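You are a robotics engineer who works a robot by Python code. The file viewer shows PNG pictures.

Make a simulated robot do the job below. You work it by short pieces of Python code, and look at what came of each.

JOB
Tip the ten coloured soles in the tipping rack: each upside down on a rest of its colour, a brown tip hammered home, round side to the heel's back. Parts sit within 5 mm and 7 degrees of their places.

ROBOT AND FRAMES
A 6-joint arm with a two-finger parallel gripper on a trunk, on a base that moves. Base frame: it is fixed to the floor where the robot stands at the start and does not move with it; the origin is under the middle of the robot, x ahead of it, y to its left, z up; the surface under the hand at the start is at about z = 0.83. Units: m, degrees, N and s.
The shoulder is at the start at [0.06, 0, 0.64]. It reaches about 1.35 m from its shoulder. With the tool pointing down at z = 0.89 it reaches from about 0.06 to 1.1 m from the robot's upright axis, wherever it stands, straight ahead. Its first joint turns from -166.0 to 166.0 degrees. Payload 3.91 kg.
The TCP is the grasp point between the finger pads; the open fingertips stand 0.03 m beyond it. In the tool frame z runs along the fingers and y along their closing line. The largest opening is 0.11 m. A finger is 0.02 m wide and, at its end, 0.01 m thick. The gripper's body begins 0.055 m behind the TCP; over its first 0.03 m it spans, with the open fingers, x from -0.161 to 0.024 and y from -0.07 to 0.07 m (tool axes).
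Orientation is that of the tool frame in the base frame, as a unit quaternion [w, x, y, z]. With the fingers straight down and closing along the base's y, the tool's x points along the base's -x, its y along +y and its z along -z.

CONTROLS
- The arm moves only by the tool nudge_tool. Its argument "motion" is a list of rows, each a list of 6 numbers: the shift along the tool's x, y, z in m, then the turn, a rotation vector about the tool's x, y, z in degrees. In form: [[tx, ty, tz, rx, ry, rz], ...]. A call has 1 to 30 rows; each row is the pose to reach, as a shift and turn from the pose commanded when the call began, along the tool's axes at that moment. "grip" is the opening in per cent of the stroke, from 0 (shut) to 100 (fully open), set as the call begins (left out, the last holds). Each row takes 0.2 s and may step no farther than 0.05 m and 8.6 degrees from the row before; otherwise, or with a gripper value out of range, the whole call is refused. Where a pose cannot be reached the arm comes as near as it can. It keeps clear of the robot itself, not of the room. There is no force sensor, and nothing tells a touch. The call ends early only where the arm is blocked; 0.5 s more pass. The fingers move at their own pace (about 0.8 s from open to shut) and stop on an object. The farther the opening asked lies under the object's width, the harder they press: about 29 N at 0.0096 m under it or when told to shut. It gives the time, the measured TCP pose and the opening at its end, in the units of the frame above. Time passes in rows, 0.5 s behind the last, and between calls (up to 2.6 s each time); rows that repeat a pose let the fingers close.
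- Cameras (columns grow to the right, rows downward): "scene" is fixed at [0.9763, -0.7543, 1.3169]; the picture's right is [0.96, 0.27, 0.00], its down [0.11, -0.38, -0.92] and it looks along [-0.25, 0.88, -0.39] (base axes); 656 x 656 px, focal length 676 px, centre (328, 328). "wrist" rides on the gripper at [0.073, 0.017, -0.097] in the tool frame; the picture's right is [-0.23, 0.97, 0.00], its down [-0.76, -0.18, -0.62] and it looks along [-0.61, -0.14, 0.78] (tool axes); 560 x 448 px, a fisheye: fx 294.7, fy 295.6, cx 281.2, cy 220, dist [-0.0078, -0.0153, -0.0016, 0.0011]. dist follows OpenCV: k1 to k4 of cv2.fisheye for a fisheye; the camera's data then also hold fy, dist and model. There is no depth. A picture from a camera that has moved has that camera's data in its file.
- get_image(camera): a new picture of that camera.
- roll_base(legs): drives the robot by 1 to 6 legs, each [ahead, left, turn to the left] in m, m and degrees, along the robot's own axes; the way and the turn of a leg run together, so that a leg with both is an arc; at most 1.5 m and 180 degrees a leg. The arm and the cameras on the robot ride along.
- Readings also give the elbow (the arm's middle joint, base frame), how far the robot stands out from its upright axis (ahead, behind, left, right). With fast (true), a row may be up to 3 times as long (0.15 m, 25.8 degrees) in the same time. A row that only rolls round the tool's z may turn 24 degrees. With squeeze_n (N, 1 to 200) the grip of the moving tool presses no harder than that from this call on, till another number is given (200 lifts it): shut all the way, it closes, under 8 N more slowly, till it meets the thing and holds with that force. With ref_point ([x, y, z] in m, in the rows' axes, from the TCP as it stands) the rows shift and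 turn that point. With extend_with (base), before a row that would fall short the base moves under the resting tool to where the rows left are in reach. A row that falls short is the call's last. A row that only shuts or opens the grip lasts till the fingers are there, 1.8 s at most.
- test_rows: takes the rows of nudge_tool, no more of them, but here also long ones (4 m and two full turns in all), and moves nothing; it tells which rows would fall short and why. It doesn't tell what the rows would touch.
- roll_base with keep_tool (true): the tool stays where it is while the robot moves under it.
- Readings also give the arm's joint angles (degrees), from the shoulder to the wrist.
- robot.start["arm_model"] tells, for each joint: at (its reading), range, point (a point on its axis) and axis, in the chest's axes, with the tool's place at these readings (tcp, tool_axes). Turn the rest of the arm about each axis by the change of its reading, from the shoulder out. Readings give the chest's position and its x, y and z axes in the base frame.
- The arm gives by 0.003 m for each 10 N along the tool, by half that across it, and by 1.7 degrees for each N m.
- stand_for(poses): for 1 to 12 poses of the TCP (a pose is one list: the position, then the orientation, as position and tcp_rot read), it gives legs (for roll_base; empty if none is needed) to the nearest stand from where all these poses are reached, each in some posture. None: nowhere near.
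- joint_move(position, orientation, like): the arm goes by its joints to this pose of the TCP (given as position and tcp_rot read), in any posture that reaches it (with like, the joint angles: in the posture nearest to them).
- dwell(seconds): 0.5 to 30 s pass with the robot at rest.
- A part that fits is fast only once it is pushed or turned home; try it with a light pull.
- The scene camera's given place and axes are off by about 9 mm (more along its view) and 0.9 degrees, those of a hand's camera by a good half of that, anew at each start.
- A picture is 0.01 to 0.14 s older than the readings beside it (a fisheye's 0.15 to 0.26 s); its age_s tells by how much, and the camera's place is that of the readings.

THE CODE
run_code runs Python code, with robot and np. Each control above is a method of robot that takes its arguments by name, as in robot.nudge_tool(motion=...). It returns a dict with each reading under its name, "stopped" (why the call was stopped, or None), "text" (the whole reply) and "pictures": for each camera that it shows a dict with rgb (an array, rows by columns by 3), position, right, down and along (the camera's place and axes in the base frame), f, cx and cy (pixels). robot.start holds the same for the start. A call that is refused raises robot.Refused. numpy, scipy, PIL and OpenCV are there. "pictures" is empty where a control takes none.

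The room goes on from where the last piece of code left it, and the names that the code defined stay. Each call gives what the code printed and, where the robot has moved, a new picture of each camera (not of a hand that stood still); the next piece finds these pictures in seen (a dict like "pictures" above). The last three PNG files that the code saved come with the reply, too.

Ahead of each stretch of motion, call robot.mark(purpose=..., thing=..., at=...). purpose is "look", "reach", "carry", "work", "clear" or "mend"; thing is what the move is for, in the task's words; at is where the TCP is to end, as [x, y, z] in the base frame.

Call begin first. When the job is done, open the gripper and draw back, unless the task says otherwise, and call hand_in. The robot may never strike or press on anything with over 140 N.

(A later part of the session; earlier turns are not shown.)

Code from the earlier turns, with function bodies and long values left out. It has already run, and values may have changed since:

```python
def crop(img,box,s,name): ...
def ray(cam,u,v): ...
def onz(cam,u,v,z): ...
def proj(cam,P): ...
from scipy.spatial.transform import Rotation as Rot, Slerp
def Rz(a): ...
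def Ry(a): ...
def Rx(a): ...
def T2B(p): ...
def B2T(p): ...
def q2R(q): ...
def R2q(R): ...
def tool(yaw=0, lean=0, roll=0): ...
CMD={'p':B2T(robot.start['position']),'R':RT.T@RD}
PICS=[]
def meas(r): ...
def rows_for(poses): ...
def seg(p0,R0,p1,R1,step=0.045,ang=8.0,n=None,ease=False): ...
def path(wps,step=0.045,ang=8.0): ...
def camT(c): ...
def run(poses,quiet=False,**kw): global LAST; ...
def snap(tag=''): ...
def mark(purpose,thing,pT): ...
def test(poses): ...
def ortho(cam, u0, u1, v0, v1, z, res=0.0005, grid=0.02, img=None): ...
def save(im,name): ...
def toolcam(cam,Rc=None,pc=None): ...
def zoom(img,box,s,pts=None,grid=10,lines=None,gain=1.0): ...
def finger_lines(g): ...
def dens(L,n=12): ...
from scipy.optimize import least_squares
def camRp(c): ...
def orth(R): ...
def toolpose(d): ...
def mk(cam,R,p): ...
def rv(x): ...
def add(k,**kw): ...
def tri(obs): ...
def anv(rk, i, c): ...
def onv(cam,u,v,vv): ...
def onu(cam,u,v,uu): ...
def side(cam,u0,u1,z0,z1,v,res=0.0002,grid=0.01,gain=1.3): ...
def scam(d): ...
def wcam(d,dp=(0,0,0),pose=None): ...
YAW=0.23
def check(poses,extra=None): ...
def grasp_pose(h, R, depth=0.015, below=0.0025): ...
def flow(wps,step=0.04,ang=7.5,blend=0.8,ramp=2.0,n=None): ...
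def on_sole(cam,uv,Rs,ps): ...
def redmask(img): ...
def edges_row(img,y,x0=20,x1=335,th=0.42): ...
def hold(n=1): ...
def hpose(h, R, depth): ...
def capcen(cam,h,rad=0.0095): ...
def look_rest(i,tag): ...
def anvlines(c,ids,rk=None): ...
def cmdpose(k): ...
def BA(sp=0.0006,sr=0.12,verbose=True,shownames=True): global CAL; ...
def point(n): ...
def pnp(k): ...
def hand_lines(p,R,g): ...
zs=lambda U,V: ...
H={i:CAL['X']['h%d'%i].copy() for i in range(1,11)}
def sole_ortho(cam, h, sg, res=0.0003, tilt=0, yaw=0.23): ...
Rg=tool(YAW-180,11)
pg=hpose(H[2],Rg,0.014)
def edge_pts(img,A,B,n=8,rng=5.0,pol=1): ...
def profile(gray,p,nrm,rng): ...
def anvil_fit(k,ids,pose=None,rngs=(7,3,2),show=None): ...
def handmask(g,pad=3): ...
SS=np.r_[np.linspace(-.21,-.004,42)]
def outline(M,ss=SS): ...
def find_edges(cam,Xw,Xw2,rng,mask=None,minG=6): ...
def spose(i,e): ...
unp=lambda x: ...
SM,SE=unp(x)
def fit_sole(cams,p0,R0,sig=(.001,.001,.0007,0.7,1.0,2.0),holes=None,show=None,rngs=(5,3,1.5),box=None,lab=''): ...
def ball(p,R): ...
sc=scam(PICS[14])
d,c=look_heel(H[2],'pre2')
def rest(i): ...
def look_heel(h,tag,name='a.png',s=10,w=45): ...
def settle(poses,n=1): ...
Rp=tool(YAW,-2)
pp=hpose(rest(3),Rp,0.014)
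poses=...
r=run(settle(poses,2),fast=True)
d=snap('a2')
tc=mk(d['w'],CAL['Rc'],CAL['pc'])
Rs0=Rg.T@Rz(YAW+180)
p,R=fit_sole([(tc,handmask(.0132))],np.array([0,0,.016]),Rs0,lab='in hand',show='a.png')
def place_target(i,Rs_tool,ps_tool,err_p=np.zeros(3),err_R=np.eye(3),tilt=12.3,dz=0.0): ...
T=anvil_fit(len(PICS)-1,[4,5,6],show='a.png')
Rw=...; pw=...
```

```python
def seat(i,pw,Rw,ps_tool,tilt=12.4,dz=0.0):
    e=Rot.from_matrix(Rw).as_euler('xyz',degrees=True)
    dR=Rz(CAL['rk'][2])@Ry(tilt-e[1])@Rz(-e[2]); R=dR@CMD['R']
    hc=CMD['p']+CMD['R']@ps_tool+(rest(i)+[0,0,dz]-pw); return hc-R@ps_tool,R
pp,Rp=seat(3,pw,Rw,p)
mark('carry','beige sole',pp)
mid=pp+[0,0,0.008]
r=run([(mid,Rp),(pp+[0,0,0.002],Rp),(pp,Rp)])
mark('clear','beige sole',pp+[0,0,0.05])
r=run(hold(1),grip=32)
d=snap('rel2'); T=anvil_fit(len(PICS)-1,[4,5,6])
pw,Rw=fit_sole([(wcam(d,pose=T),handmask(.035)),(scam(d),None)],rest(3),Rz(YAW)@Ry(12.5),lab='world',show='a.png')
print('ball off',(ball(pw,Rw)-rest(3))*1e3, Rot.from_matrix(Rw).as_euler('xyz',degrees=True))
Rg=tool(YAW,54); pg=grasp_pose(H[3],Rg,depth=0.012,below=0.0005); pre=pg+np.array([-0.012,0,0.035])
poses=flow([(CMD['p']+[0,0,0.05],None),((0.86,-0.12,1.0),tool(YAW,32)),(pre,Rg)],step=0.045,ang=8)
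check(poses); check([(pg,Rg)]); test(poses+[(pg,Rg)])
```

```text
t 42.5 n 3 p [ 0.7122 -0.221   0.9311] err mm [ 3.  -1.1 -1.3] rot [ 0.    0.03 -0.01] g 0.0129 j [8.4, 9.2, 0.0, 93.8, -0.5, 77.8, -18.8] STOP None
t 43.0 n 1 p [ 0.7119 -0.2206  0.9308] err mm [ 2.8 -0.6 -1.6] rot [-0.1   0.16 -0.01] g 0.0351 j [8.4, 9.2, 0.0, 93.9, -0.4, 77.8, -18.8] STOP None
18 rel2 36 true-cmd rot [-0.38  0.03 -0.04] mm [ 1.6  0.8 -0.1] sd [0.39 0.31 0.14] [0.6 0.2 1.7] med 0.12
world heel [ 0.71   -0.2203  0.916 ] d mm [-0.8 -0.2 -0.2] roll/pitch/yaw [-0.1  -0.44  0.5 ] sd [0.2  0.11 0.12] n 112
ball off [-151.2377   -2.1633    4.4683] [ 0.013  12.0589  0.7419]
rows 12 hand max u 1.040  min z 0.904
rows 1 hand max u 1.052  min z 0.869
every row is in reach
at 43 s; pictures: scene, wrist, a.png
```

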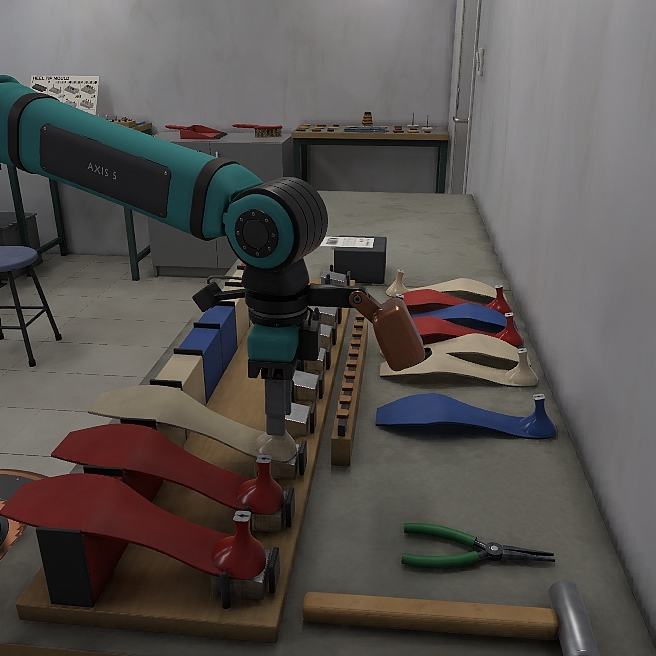

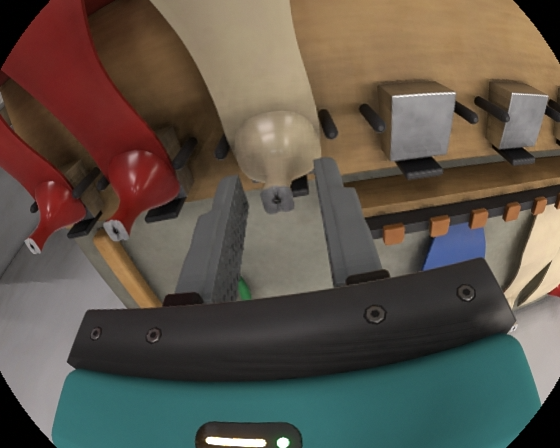

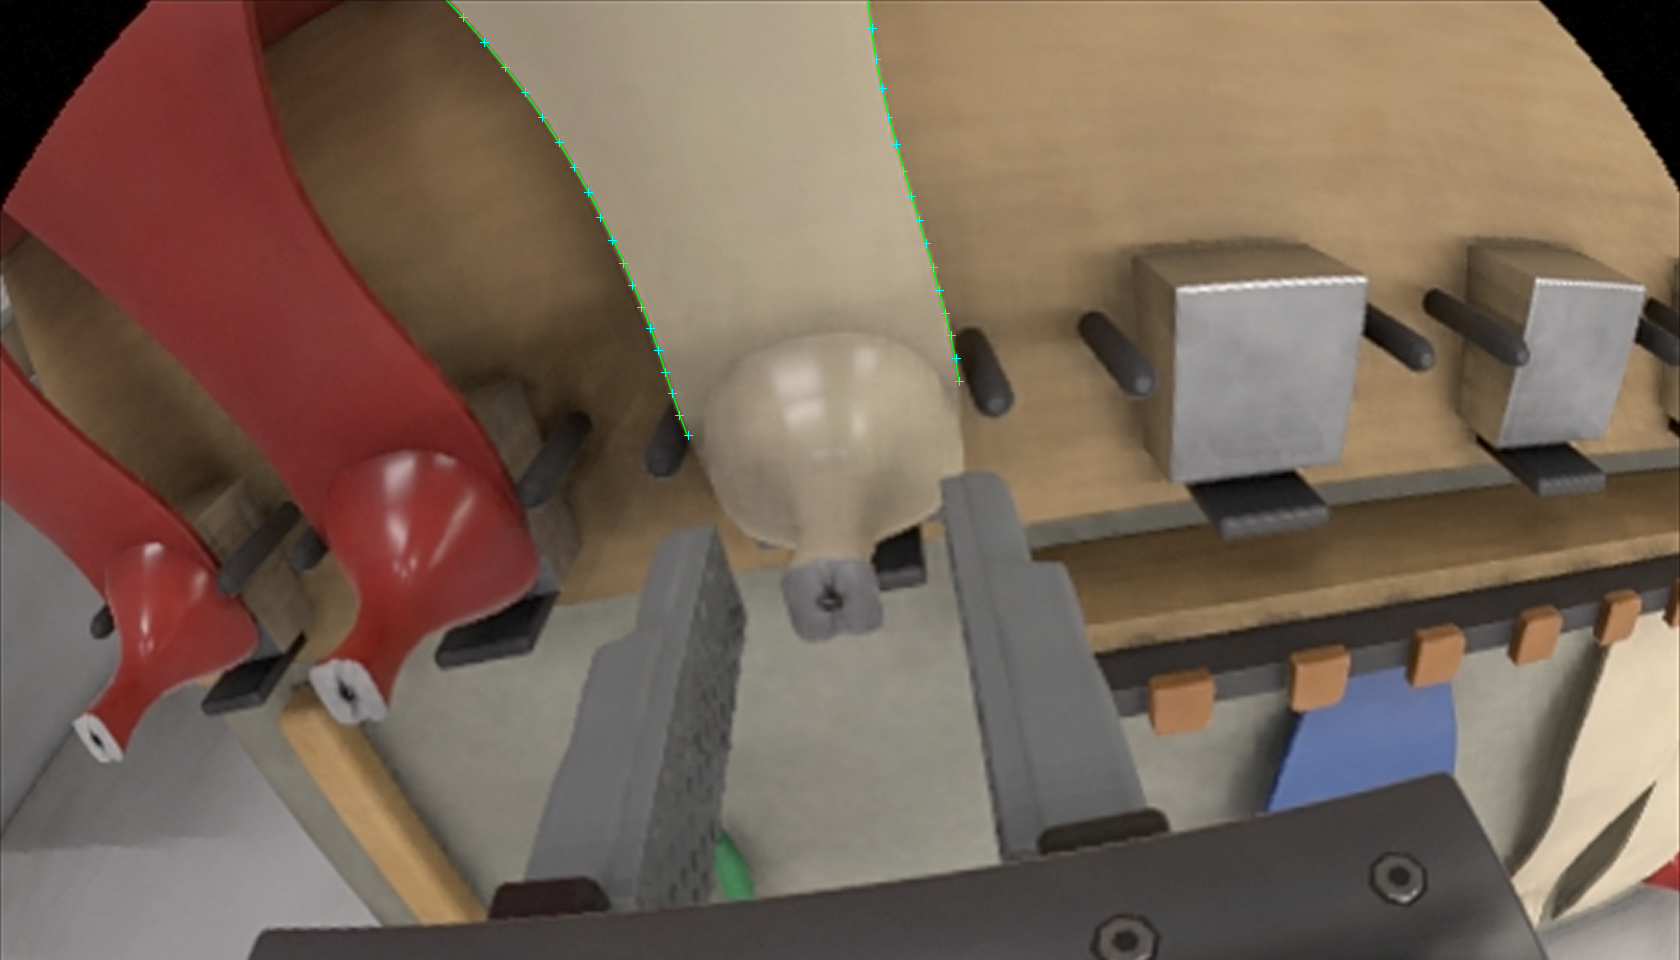

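```python
mark('reach','blue sole',pg)
r=run(settle(poses))
d,c=look_heel(H[3],'pre3')
```

```text
t 46.2 n 13 p [ 1.0074 -0.0627  0.9166] err mm [2.5 2.  0.7] rot [-0.06  0.15 -0.08] g 0.0351 j [-5.4, 20.1, 0.0, 89.3, 11.3, 16.9, -13.3] STOP None
pic 19 pred [270.1793 131.8073] cam-cmd [1.2 2.5 1.8]
at 46 s; pictures: scene, wrist, a.png
```

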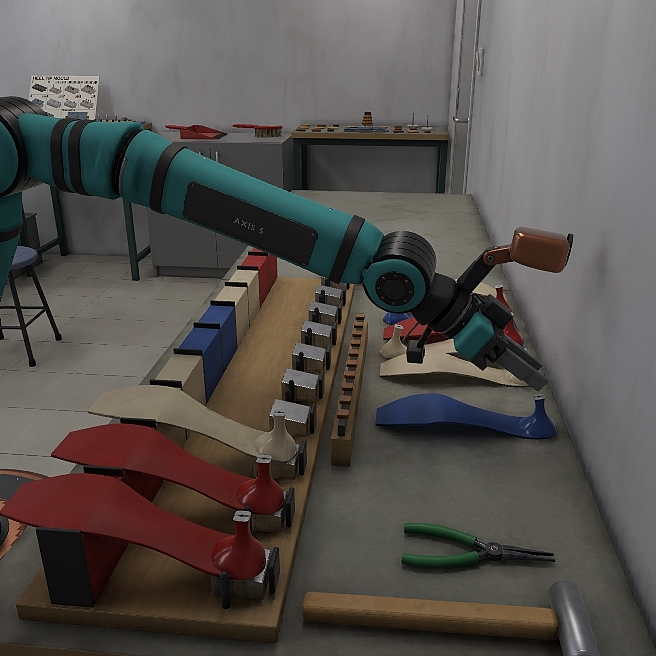

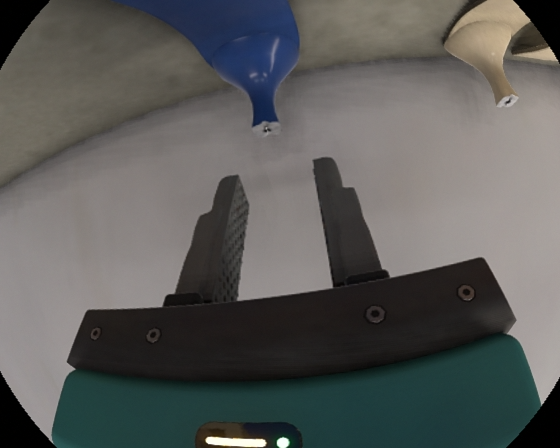

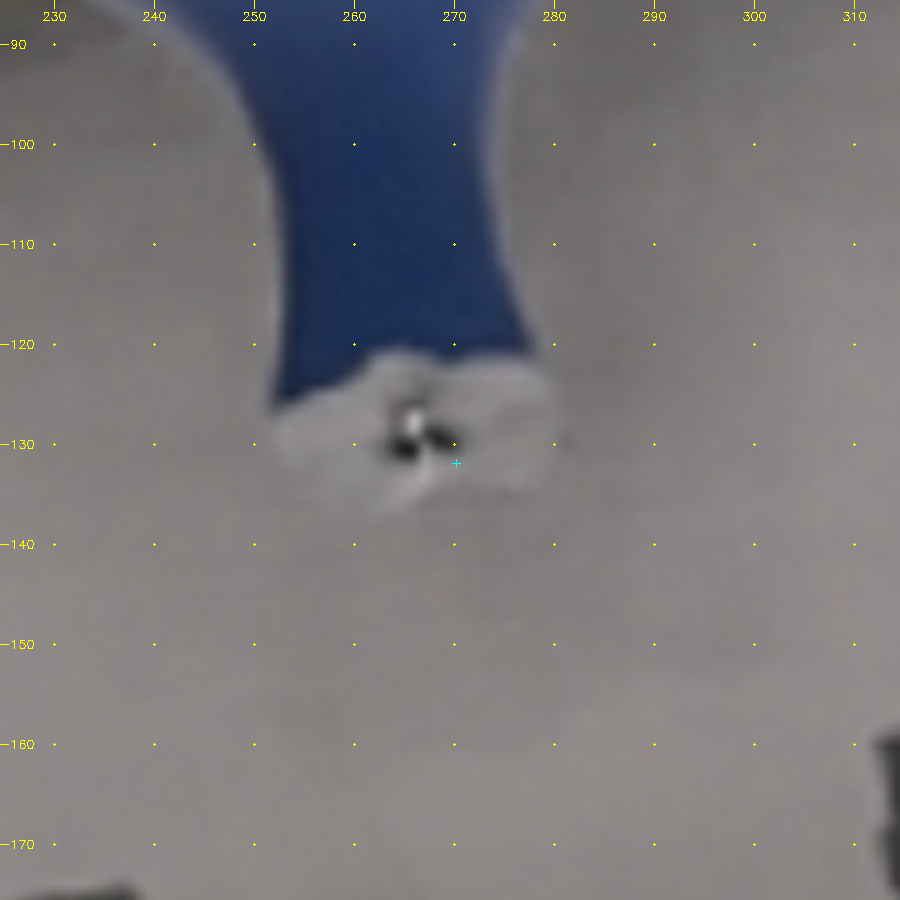

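```python
def shift(dv):
    dv=np.array(dv,float); CMD['p']=CMD['p']+dv
    for k in range(len(PICS)): PICS[k].setdefault('later',np.zeros(3))
shift([0.0017,0.0008,0.0003])
pg=grasp_pose(H[3],Rg,depth=0.012,below=0.0005)-np.array([0,0.0009,0.0012])
mark('reach','blue sole',pg)
r=run(flow([(pg,Rg,1.5)]))
r=run(hold(1),grip=0)
dg=snap('g3')
up=pg+np.array([-0.006,0,0.09])
mark('carry','blue sole',up)
r=run(flow([(up,Rg)],step=0.035))
d=snap('l3'); tc=mk(d['w'],CAL['Rc'],CAL['pc'])
save(np.hstack([zoom(dg['w']['rgb'],(150,0,380,250),3.5,gain=1.5),zoom(d['w']['rgb'],(150,0,380,250),3.5,gain=1.5)]),'a.png')
save(side(scam(d),0.78,1.10,0.84,1.06,H[3][1],res=0.00025,grid=0.02,gain=1.5),'b.png')
```

```text
t 47.2 n 3 p [ 1.0152 -0.0648  0.8797] err mm [-1.7  0.8  0. ] rot [-0.06  0.15 -0.08] g 0.0351 j [-5.4, 21.9, 0.0, 90.6, 13.9, 13.8, -16.0] STOP None
t 47.8 n 1 p [ 1.0149 -0.0633  0.8794] err mm [-2.   2.3 -0.3] rot [-0.06  0.15 -0.08] g 0.0132 j [-5.4, 21.9, 0.0, 90.6, 13.8, 13.8, -15.9] STOP None
t 49.4 n 5 p [ 1.0097 -0.0662  0.9668] err mm [-1.2 -0.6 -2.9] rot [-0.11  0.16  0.02] g 0.0132 j [-5.3, 19.3, 0.0, 85.1, 9.1, 21.9, -11.1] STOP None
at 49 s; pictures: scene, wrist, a.png, b.png
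```

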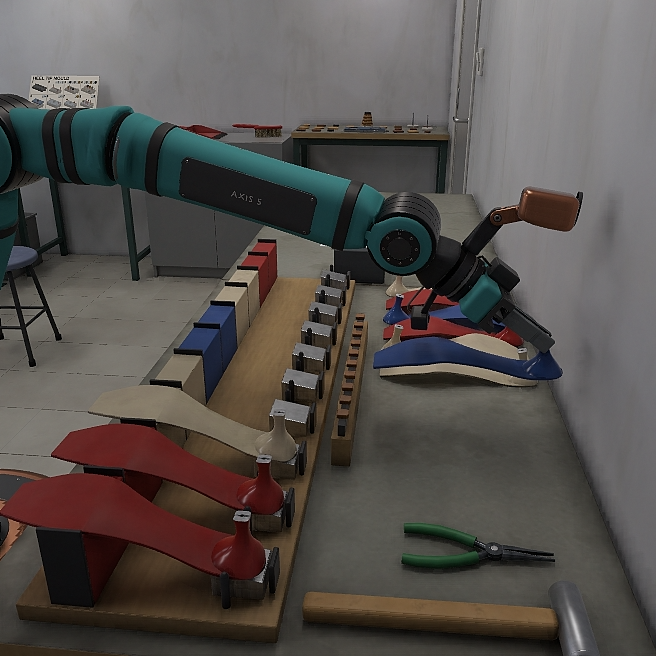

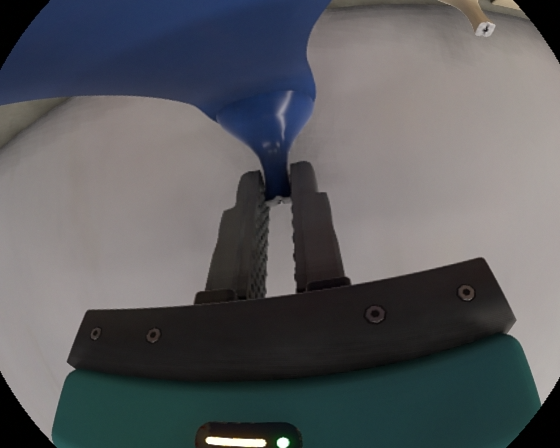

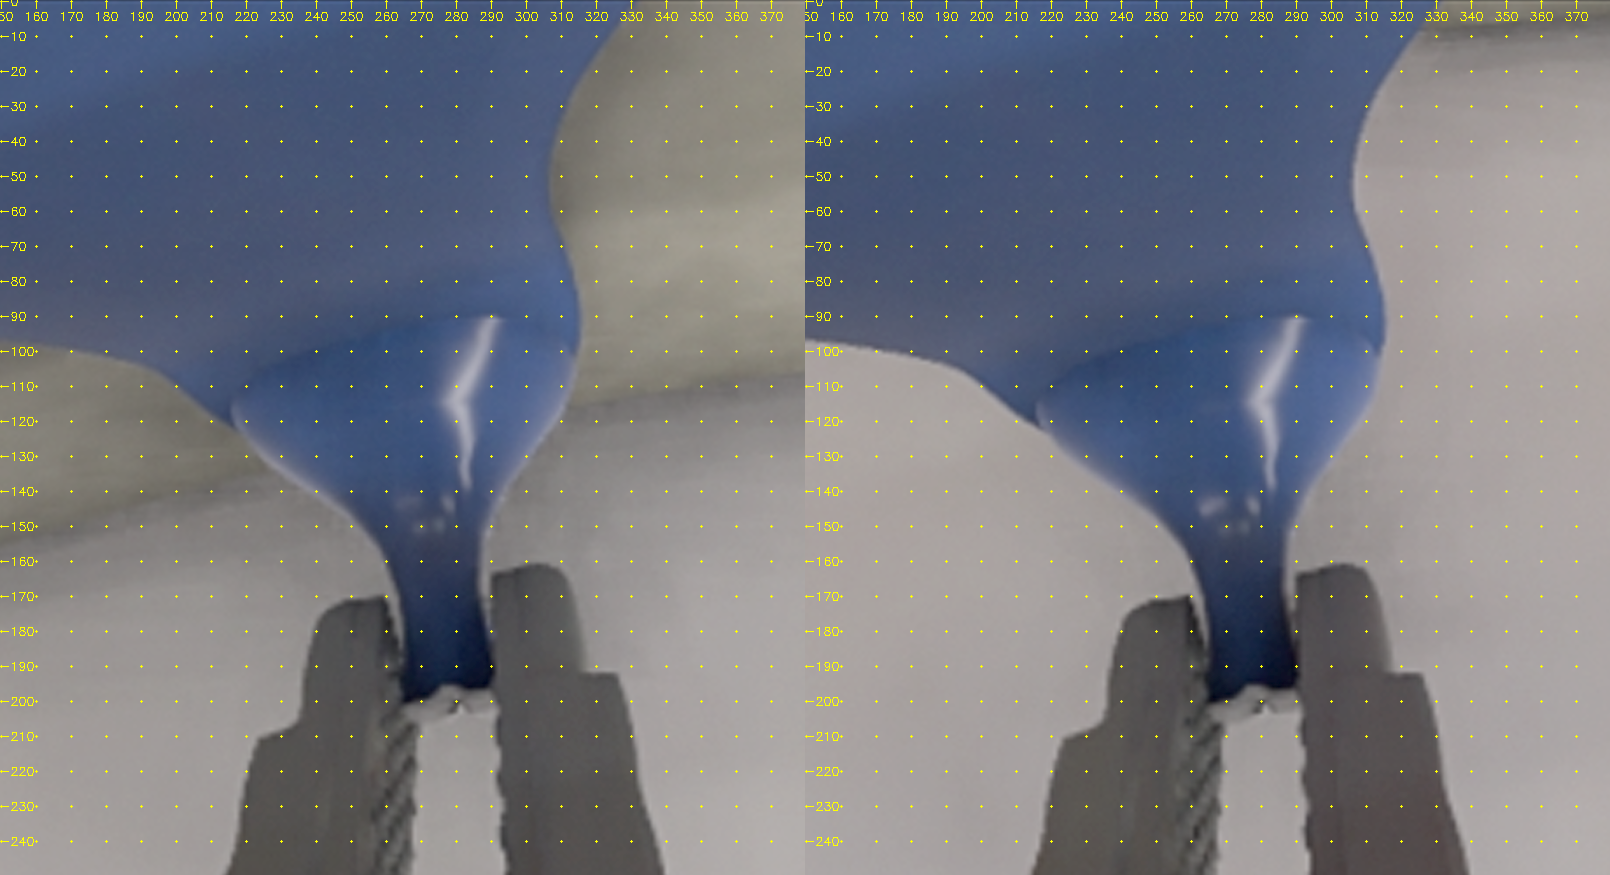

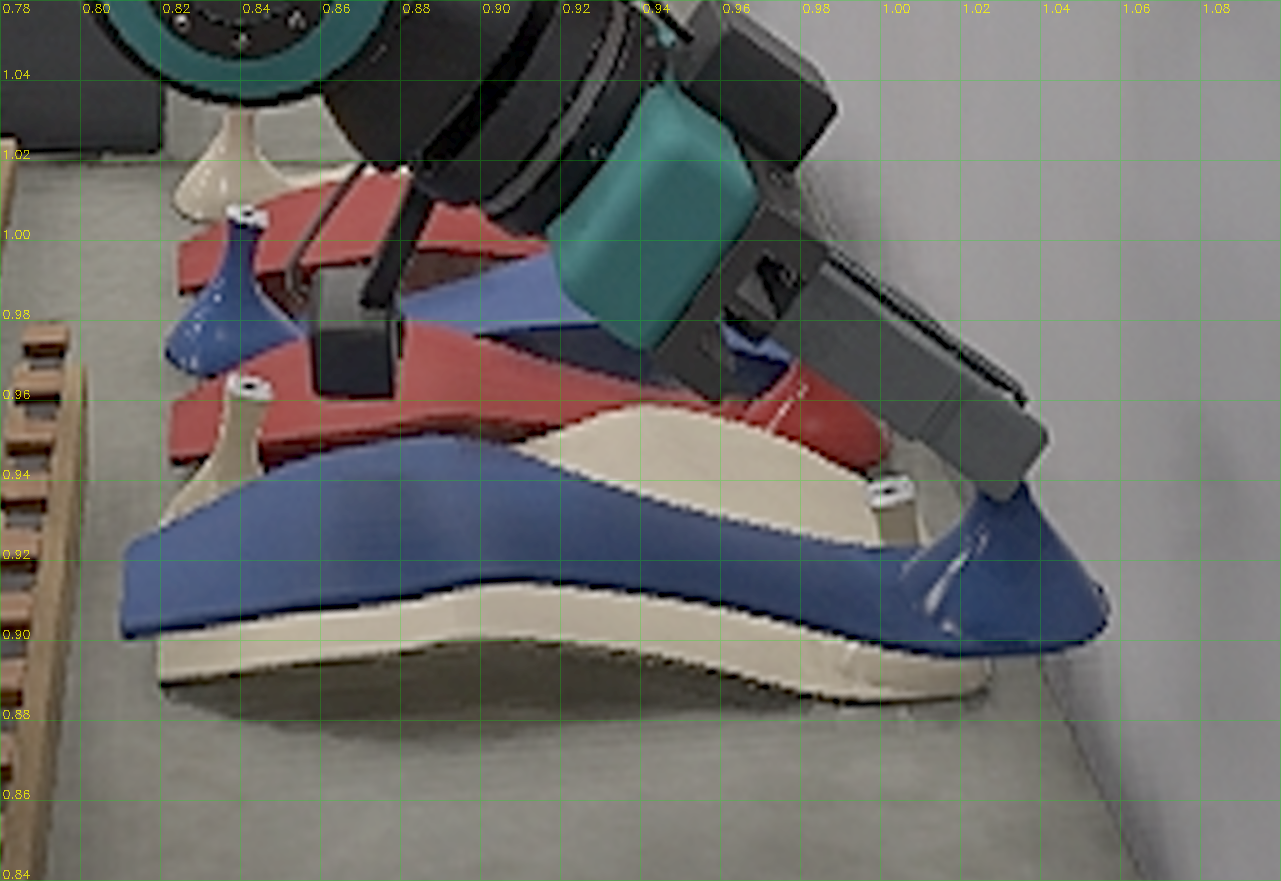

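```python
def pre_place(i,ids,ps0,Rs0,tag,g=.0132,hole=None,pic=True):
    d=snap(tag); tc=mk(d['w'],CAL['Rc'],CAL['pc']); m=handmask(g)
    ps,Rs=fit_sole([(tc,m)],ps0,Rs0,sig=(.001,.0004,.001,0.4,1.0,1.0),lab='in hand',holes=[(tc,hole)] if hole else None)
    T=anvil_fit(len(PICS)-1,ids) if ids else (CMD['p'],CMD['R'])
    pw,Rw=fit_sole([(wcam(d,pose=T),m),(scam(d),None)],T[0]+T[1]@ps,T[1]@Rs,sig=(.0007,.0005,.0007,.5,1,.5),lab='world',show='a.png' if pic else None)
    print('heel off',np.round((pw-rest(i))*1e3,1),'ball off',np.round((ball(pw,Rw)-rest(i))*1e3,1), np.round(Rot.from_matrix(Rw).as_euler('xyz',degrees=True),2))
    if pic: save(side(scam(d),0.46,0.80,0.82,1.0,rest(i)[1],res=0.0003,grid=0.02,gain=1.5),'b.png')
    return d,ps,Rs,pw,Rw
ps0=np.array([-0.0012,0,0.017]); Rs0=Rg.T@Rz(YAW)
Rp=tool(YAW,54-12.4); pp=rest(5)-Rp@ps0
poses=flow([((0.95,-0.06,1.01),tool(YAW,45)),(pp+[0.03,0,0.075],Rp),(pp+[-0.001,0,0.045],Rp),(pp+[-0.001,0,0.016],Rp,1.5)],step=0.045,blend=0.6)
check(poses); test(poses)
mark('carry','blue sole',pp)
r=run(settle(poses,1))
d,ps,Rs,pw,Rw=pre_place(5,[4,6,7],ps0,Rs0,'a3')
```

```text
rows 11 hand max u 1.041  min z 0.961
every row is in reach
t 52.0 n 12 p [ 0.697  -0.0362  0.9433] err mm [ 0.  -0.  -0.6] rot [-0.01  0.22 -0.14] g 0.0132 j [-6.3, -7.6, 0.0, 116.6, 4.2, 29.4, -6.1] STOP None
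in hand heel [-0.0034  0.      0.0189] d mm [2.9 0.  0.7] roll/pitch/yaw [-0.24 -0.29  0.16] sd [0.38 0.29 0.14] n 37
22 a3 35 true-cmd rot [-0.04  0.2   0.03] mm [1.6 0.3 0.9] sd [0.09 0.26 0.11] [0.4 0.3 0.2] med 0.17
world heel [ 0.7143 -0.0357  0.9327] d mm [ 0.7  0.1 -0.1] roll/pitch/yaw [-0.15 -0.18  0.03] sd [0.25 0.12 0.11] n 97
heel off [ 4.1  0.4 16.7] ball off [-146.2   -0.9   21.4] [-0.39 12.13  0.44]
at 52 s; pictures: scene, wrist, a.png, b.png
```

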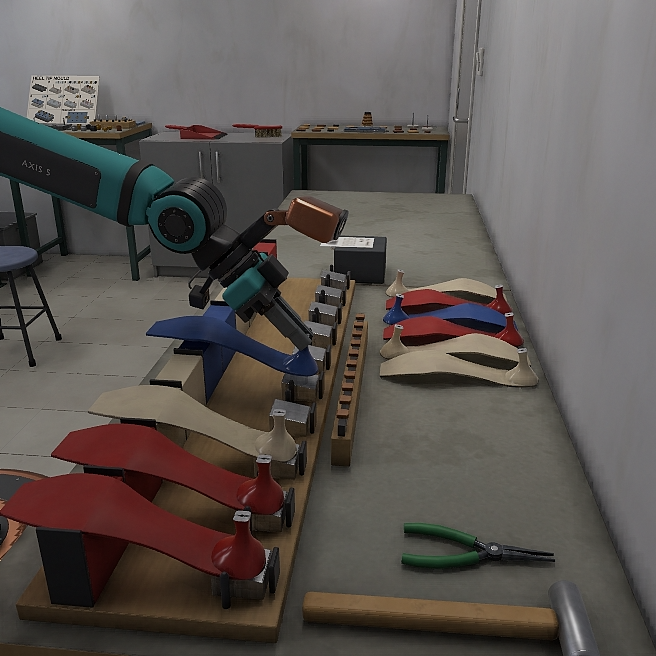

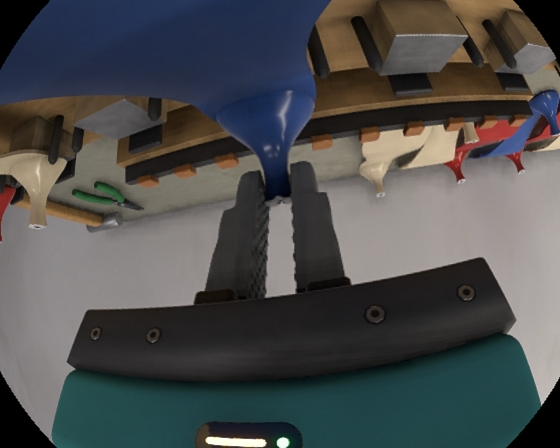

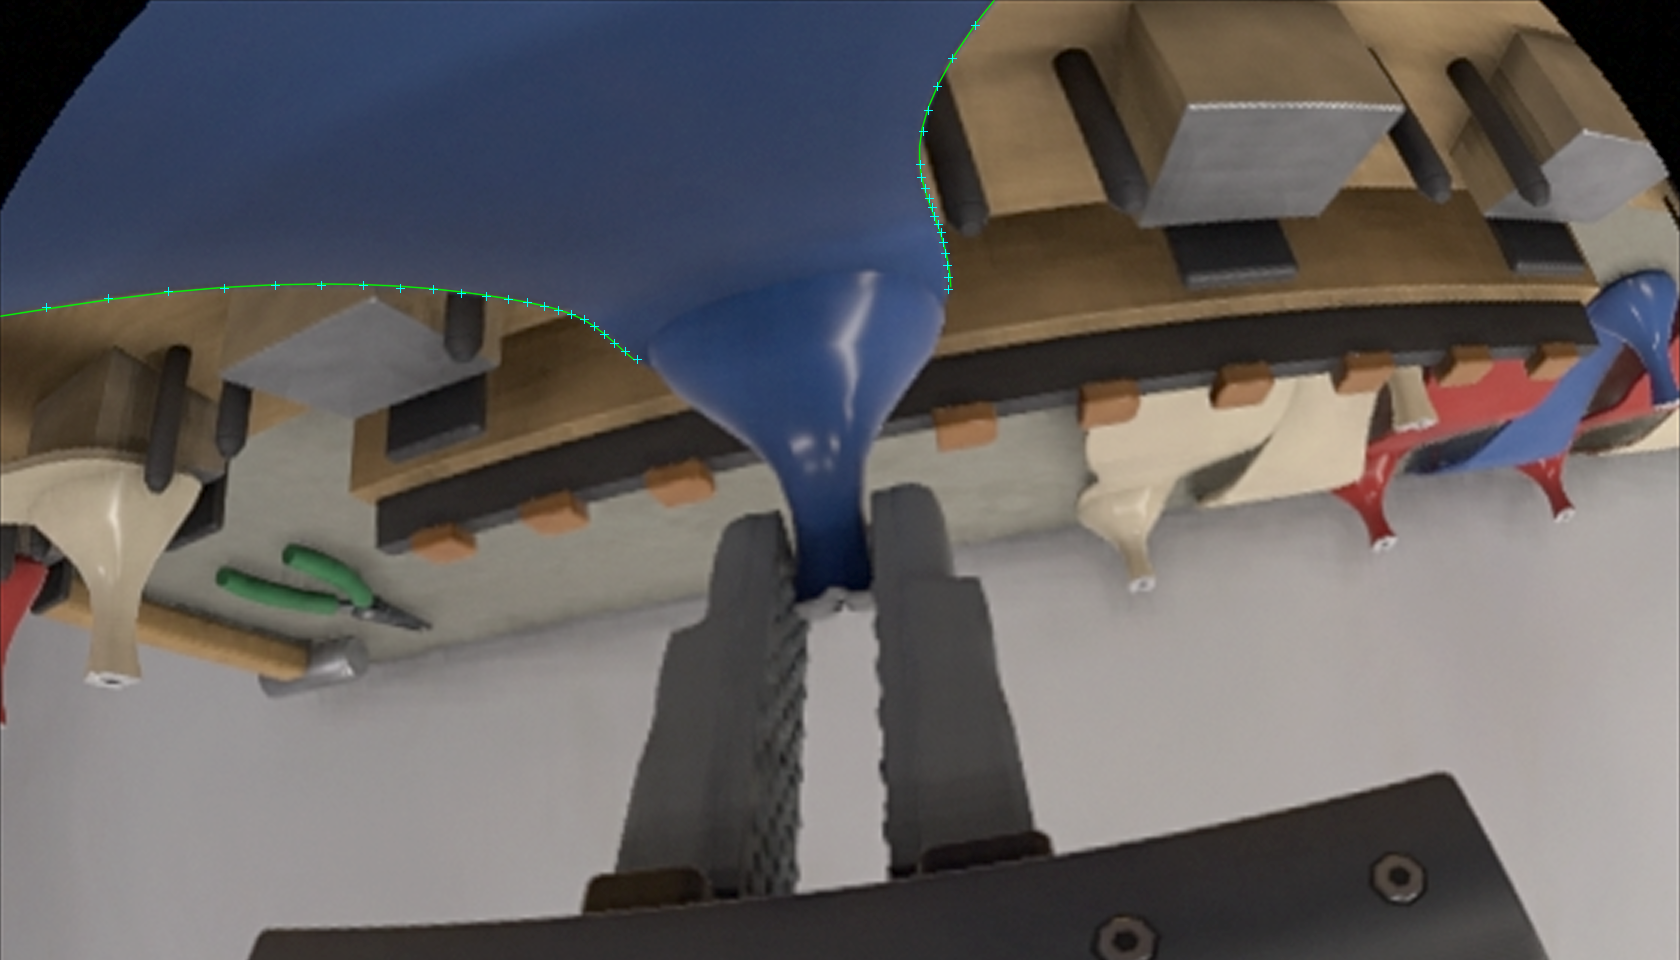

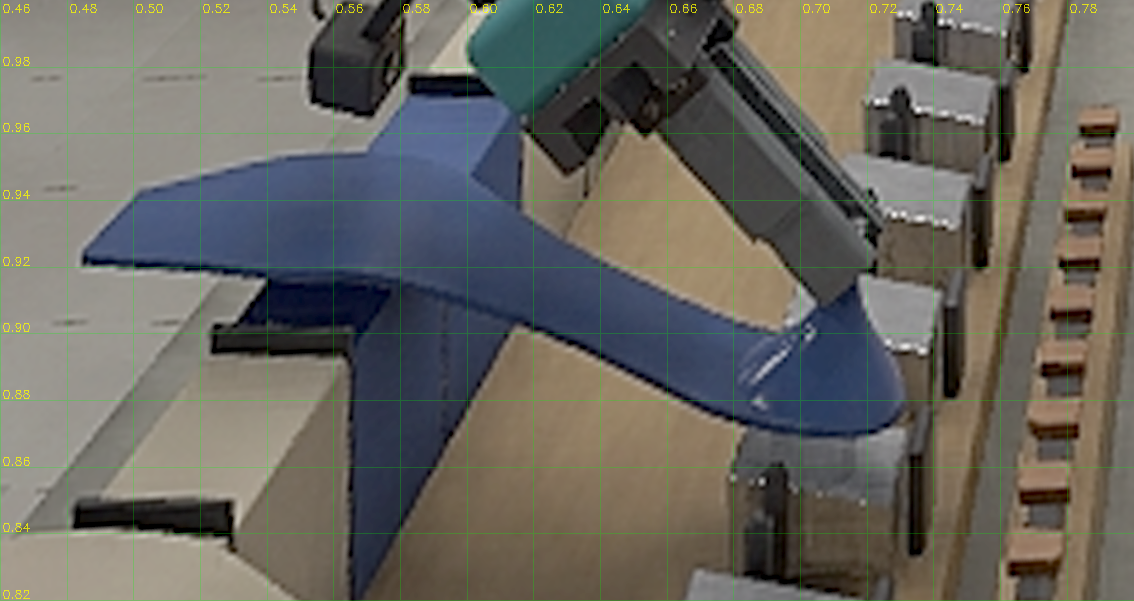

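```python
def put(i,pw,Rw,ps,thing,grip=32,tilt=12.3):
    pp,Rp=seat(i,pw,Rw,ps,tilt=tilt)
    mark('carry',thing,pp)
    run([(pp+[0,0,0.009],Rp),(pp+[0,0,0.0025],Rp),(pp,Rp)])
    mark('clear',thing,pp+[0,0,0.05])
    run(hold(1),grip=grip)
def post(i,ids,g=.035):
    d=snap('rel%d'%i); T=anvil_fit(len(PICS)-1,ids) if ids else (CMD['p'],CMD['R'])
    pw,Rw=fit_sole([(wcam(d,pose=T),handmask(g)),(scam(d),None)],rest(i),Rz(YAW)@Ry(12.3),lab='placed')
    print('heel off',np.round((pw-rest(i))*1e3,1),'ball off',np.round((ball(pw,Rw)-rest(i))*1e3,1), np.round(Rot.from_matrix(Rw).as_euler('xyz',degrees=True),2))
    save(side(scam(d),0.46,0.80,0.82,1.0,rest(i)[1],res=0.0003,grid=0.02,gain=1.5),'b.png'); return d
put(5,pw-[0.0017,0,0],Rw,ps,'blue sole')
post(5,[4,6,7])
Rg=tool(YAW,54); pg=grasp_pose(H[5],Rg,depth=0.012,below=0.0005); pre=pg+np.array([-0.012,0,0.035])
poses=flow([(CMD['p']+[-0.003,0,0.055],None),((0.90,0.04,0.985),tool(YAW,48)),(pre,Rg)],step=0.045,ang=8)
check(poses); test(poses+[(pg,Rg)])
mark('reach','beige sole',pg)
r=run(settle(poses))
d,c=look_heel(H[5],'pre5')
```

```text
t 52.8 n 3 p [ 0.694  -0.0362  0.9277] err mm [-0.5  0.3  0.4] rot [ 0.09 -0.07  0.1 ] g 0.0132 j [-6.2, -7.5, 0.0, 118.3, 4.6, 27.6, -6.6] STOP None
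t 53.4 n 1 p [ 0.6942 -0.037   0.9275] err mm [-0.4 -0.4  0.2] rot [ 0.13 -0.07 -0.  ] g 0.0351 j [-6.2, -7.4, 0.0, 118.4, 4.7, 27.5, -6.6] STOP None
23 rel5 33 true-cmd rot [0.09 0.19 0.06] mm [ 0.2 -0.3 -1.2] sd [0.1  0.25 0.15] [0.3 0.3 0.2] med 0.21
placed heel [ 0.7083 -0.0354  0.9166] d mm [-2.   0.8  0.2] roll/pitch/yaw [-0.27 -0.29  0.75] sd [0.27 0.11 0.12] n 100
heel off [-1.9  0.7  0.6] ball off [-152.2   -1.9    5. ] [-0.11 12.01  1.  ]
rows 12 hand max u 1.039  min z 0.905
every row is in reach
t 57.3 n 13 p [1.0022 0.0819 0.9147] err mm [-2.1 -1.1 -1.6] rot [-0.07  0.05 -0.09] g 0.0351 j [-16.1, 20.1, 0.0, 89.6, -18.8, 17.2, 21.9] STOP None
pic 24 pred [270.1793 131.8073] cam-cmd [-3.3 -1.1 -1. ]
at 57 s; pictures: scene, wrist, b.png, a.png
```

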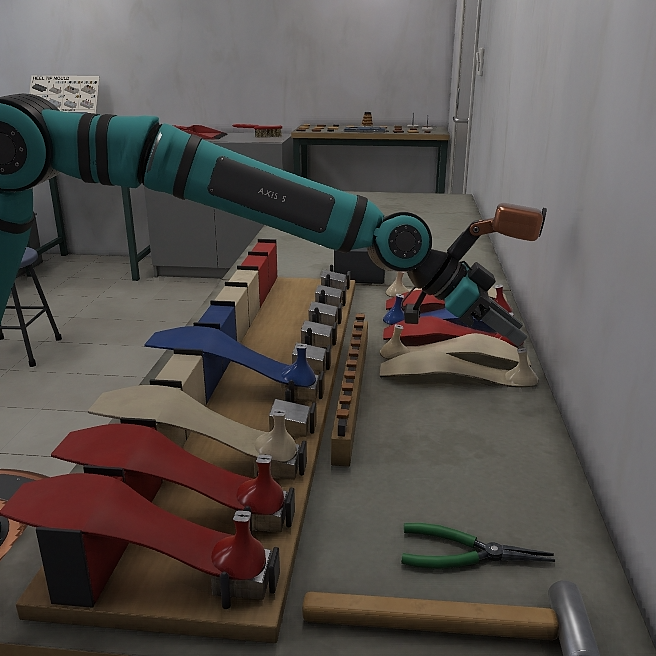

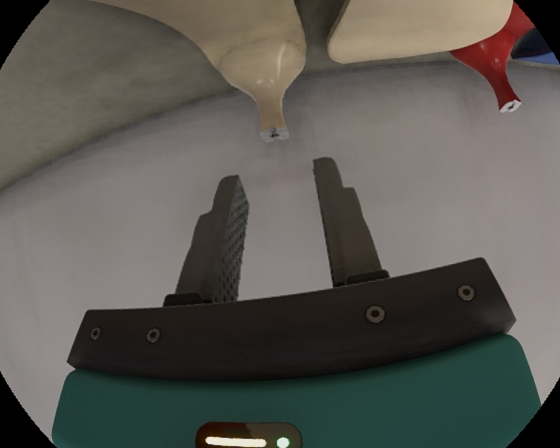

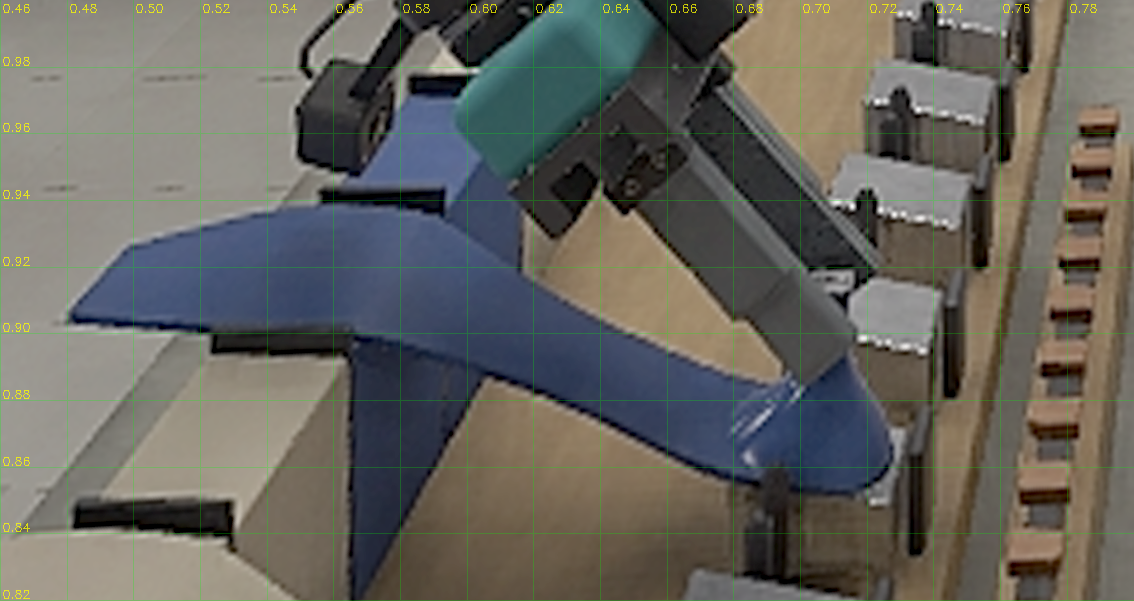

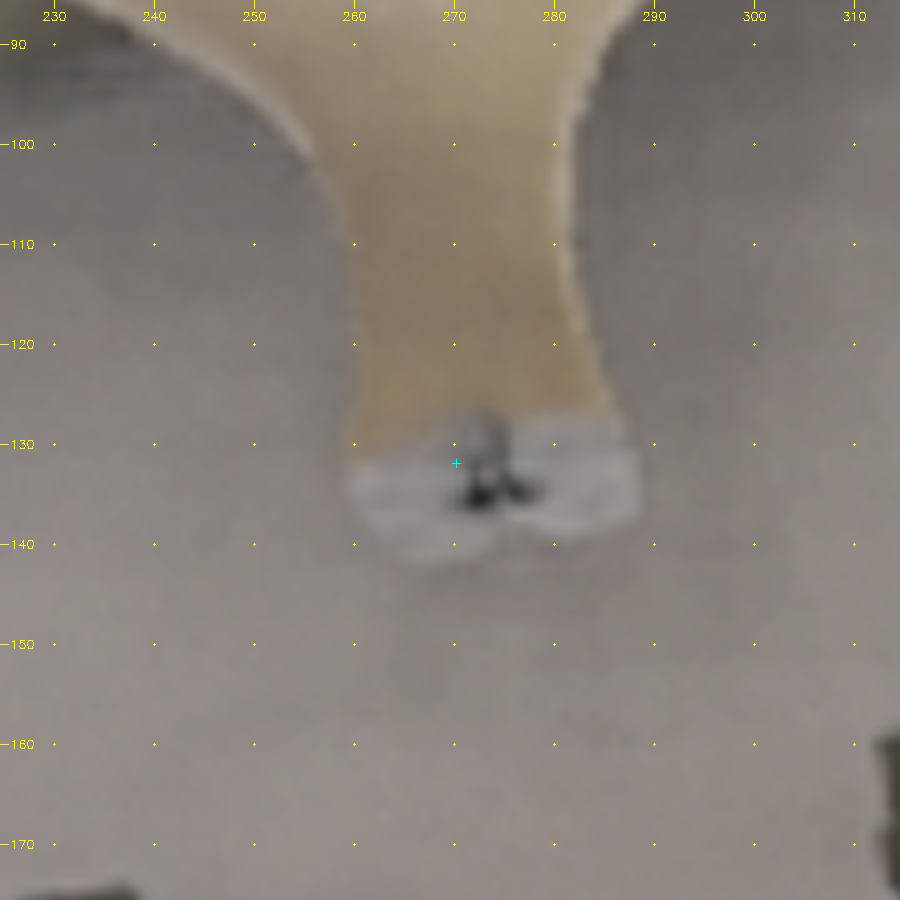

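```python
def rest(i):
    rk=CAL['rk']; q=Rz(rk[2])@np.array([0.005,(i-5.5)*rk[3],0]); return np.array([rk[0]+q[0],rk[1]+q[1],0.916])
def seen_err(c,h,uv):
    """shift of the target across the line of sight that the picture asks for"""
    dd=ray(c,*uv); q=c['position']+dd*np.linalg.norm(h-c['position']); return q-h
e=seen_err(c,H[5],(274,134.3)); print(e*1e3)
CMD['p']=CMD['p']+np.array([-0.0012,0,0])
pg=grasp_pose(H[5]+e,Rg,depth=0.012,below=0.0005)
def grab(pg,Rg,thing):
    mark('reach',thing,pg)
    run(flow([(pg,Rg,1.5)]))
    r=run(hold(1),grip=0); assert 0.012<r['grip_width']<0.014, r['grip_width']
grab(pg,Rg,'beige sole')
def carry_far(i,thing):
    ps0=np.array([-0.0012,0,0.0178]); Rp=tool(YAW,54-12.4); pp=rest(i)-Rp@ps0; p0=CMD['p'].copy()
    poses=flow([(p0+[-0.005,0,0.075],None,1.3),((0.95,p0[1]+0.2*(pp[1]-p0[1]),1.015),tool(YAW,45)),(pp+[0.03,0.1*(p0[1]-pp[1]),0.08],Rp),(pp+[-0.001,0,0.045],Rp),(pp+[-0.001,0,0.016],Rp,1.5)],step=0.045,blend=0.6)
    check(poses); t=robot.test_rows(motion=rows_for(poses)); assert 'every row' in t['text'],t['text']
    mark('carry',thing,pp); run(settle(poses,1)); return ps0,tool(YAW,54).T@Rz(YAW)
ps0,Rs0=carry_far(4,'beige sole')
d,ps,Rs,pw,Rw=pre_place(4,[6,7],ps0,Rs0,'a5')
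```

```text
[0.5961 1.654  1.5825]
t 58.4 n 3 p [1.017  0.083  0.8826] err mm [ 0.1 -1.6 -0.3] rot [-0.12  0.06 -0.24] g 0.0351 j [-16.1, 22.3, 0.0, 89.8, -21.8, 14.9, 25.0] STOP None
t 58.9 n 1 p [1.0171 0.0834 0.8828] err mm [ 0.2 -1.2 -0.1] rot [-0.22  0.06 -0.29] g 0.0134 j [-16.1, 22.3, 0.0, 89.7, -21.8, 15.0, 24.9] STOP None
rows 15 hand max u 1.051  min z 0.880
t 63.1 n 16 p [ 0.698  -0.1281  0.9433] err mm [ 0.1  0.1 -1.2] rot [ 0.15 -0.01  0.04] g 0.0134 j [4.1, -6.2, 0.0, 115.3, 17.7, 31.2, -25.5] STOP None
in hand heel [0.0007 0.0016 0.015 ] d mm [-3.4  1.6  0.1] roll/pitch/yaw [ 0.05 -0.44  0.57] sd [0.39 0.29 0.18] n 30
25 a5 10 true-cmd rot [-0.16  0.19 -0.04] mm [ 0.8  0.1 -0.7] sd [0.27 0.29 0.3 ] [1.7 2.1 1.9] med 0.12
world heel [ 0.7078 -0.1261  0.9325] d mm [-0.2  0.3  0.4] roll/pitch/yaw [ 0.47 -0.89  1.59] sd [0.29 0.11 0.14] n 90
heel off [-3.7  2.  16.5] ball off [-154.    -3.8   18.8] [ 0.81 11.25  2.36]
at 63 s; pictures: scene, wrist, a.png, b.png
```

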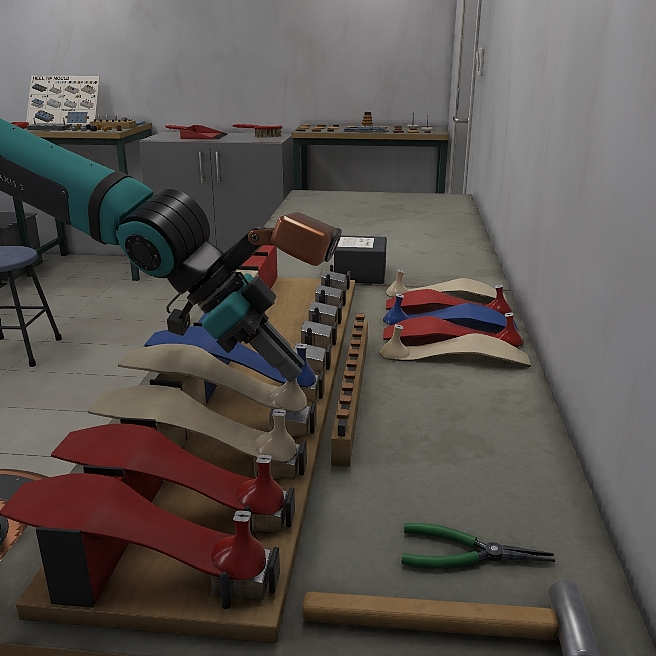

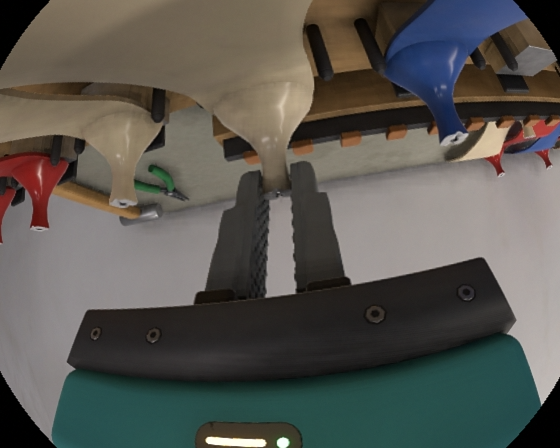

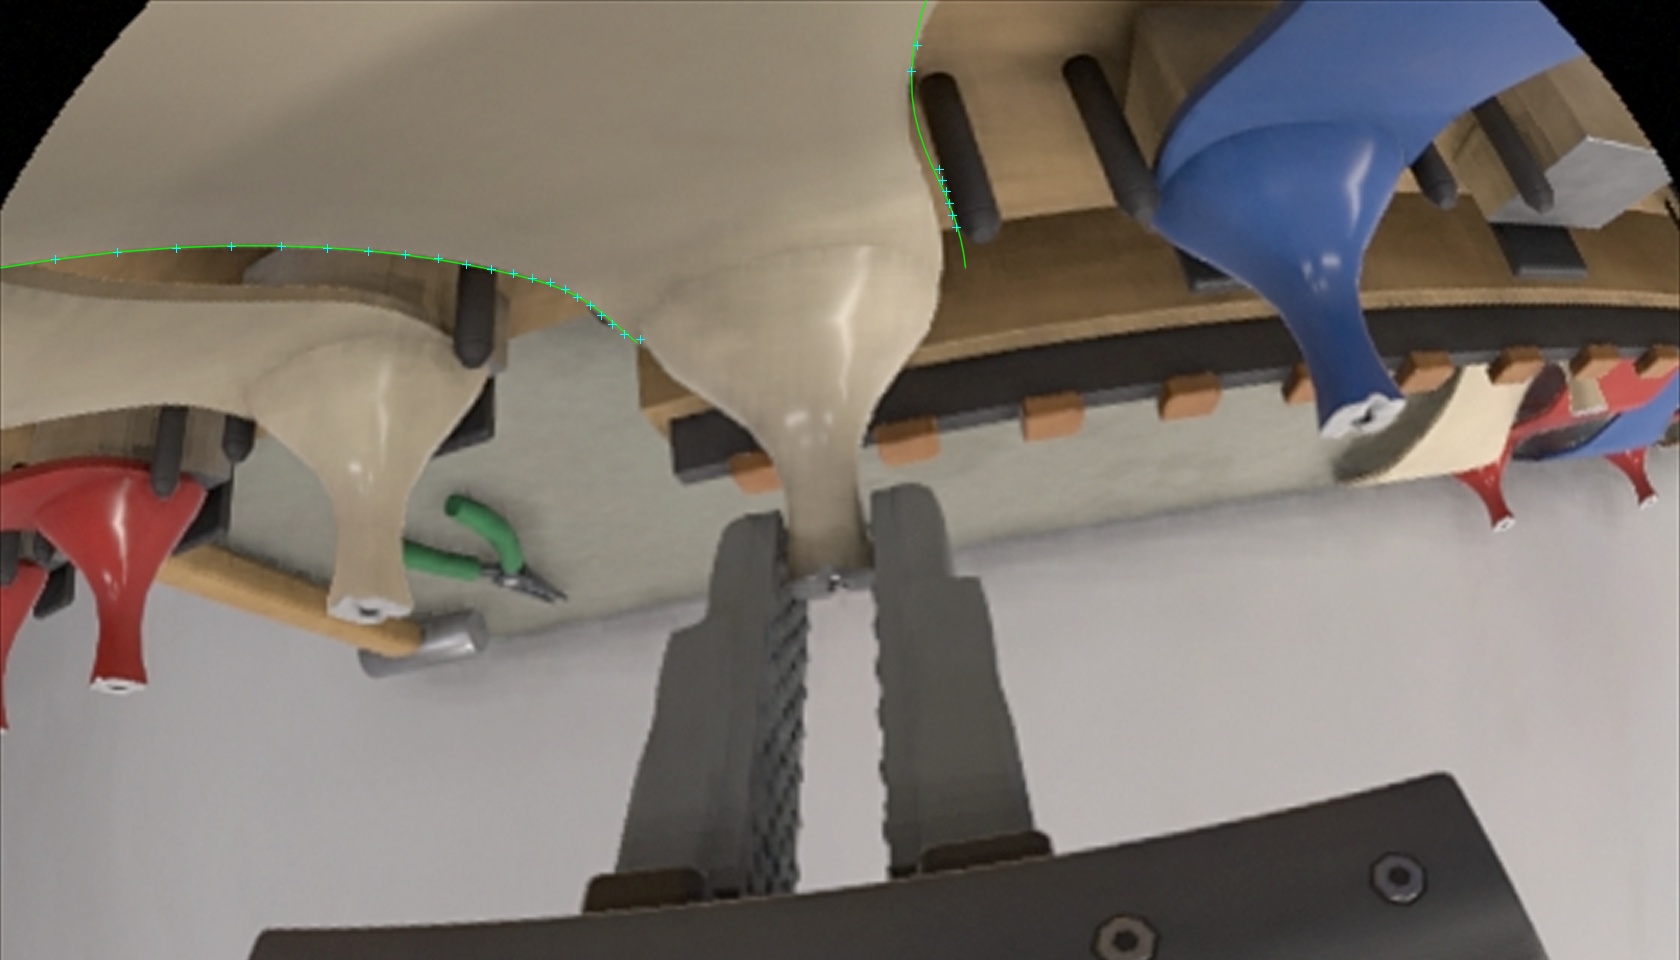

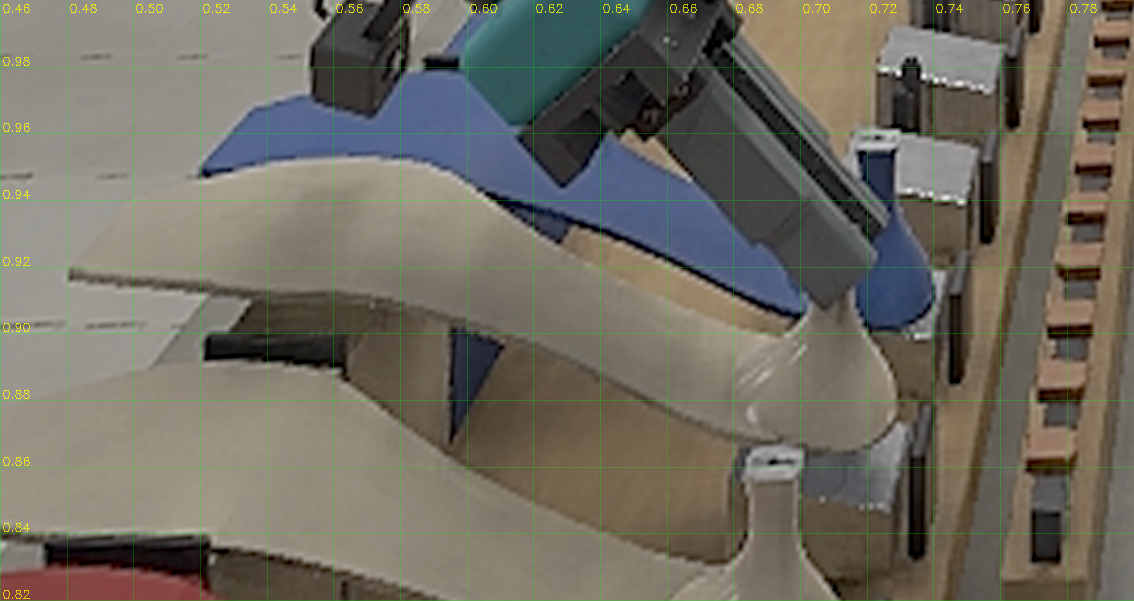

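```python
def refit(i,d,ps0,Rs0,hole,T=None,g=.0132):
    tc=mk(d['w'],CAL['Rc'],CAL['pc']); m=handmask(g); ps0=ps0+seen_err(tc,ps0,hole)
    ps,Rs=fit_sole([(tc,m)],ps0,Rs0,sig=(.001,.0003,.001,0.4,1.0,1.0),lab='in hand',holes=[(tc,hole)],rngs=(3,2,1.5))
    T=T or (d['cp'],d['cR'])
    pw,Rw=fit_sole([(wcam(d,pose=T),m),(scam(d),None)],T[0]+T[1]@ps,T[1]@Rs,sig=(.0007,.0005,.0007,.5,1,.5),lab='world',show='a.png',rngs=(2.5,1.5))
    print('heel off',np.round((pw-rest(i))*1e3,1),'ball off',np.round((ball(pw,Rw)-rest(i))*1e3,1), np.round(Rot.from_matrix(Rw).as_euler('xyz',degrees=True),2))
    return ps,Rs,pw,Rw
ps,Rs,pw,Rw=refit(4,d,ps0,Rs0,(277.7,193.8))
```

```text
in hand heel [ 0.0006 -0.0004  0.0191] d mm [ 0.1 -0.   0.4] roll/pitch/yaw [-0.06 -0.08  0.24] sd [0.26 0.28 0.15] n 39
world heel [ 0.7104 -0.1281  0.9294] d mm [ 0.5  0.4 -0.3] roll/pitch/yaw [-0.49 -0.1   0.04] sd [0.2 0.1 0.1] n 118
heel off [-1.1  0.  13.4] ball off [-151.5   -1.6   18.3] [-0.49 12.22  0.52]
at 63 s; pictures: a.png
```

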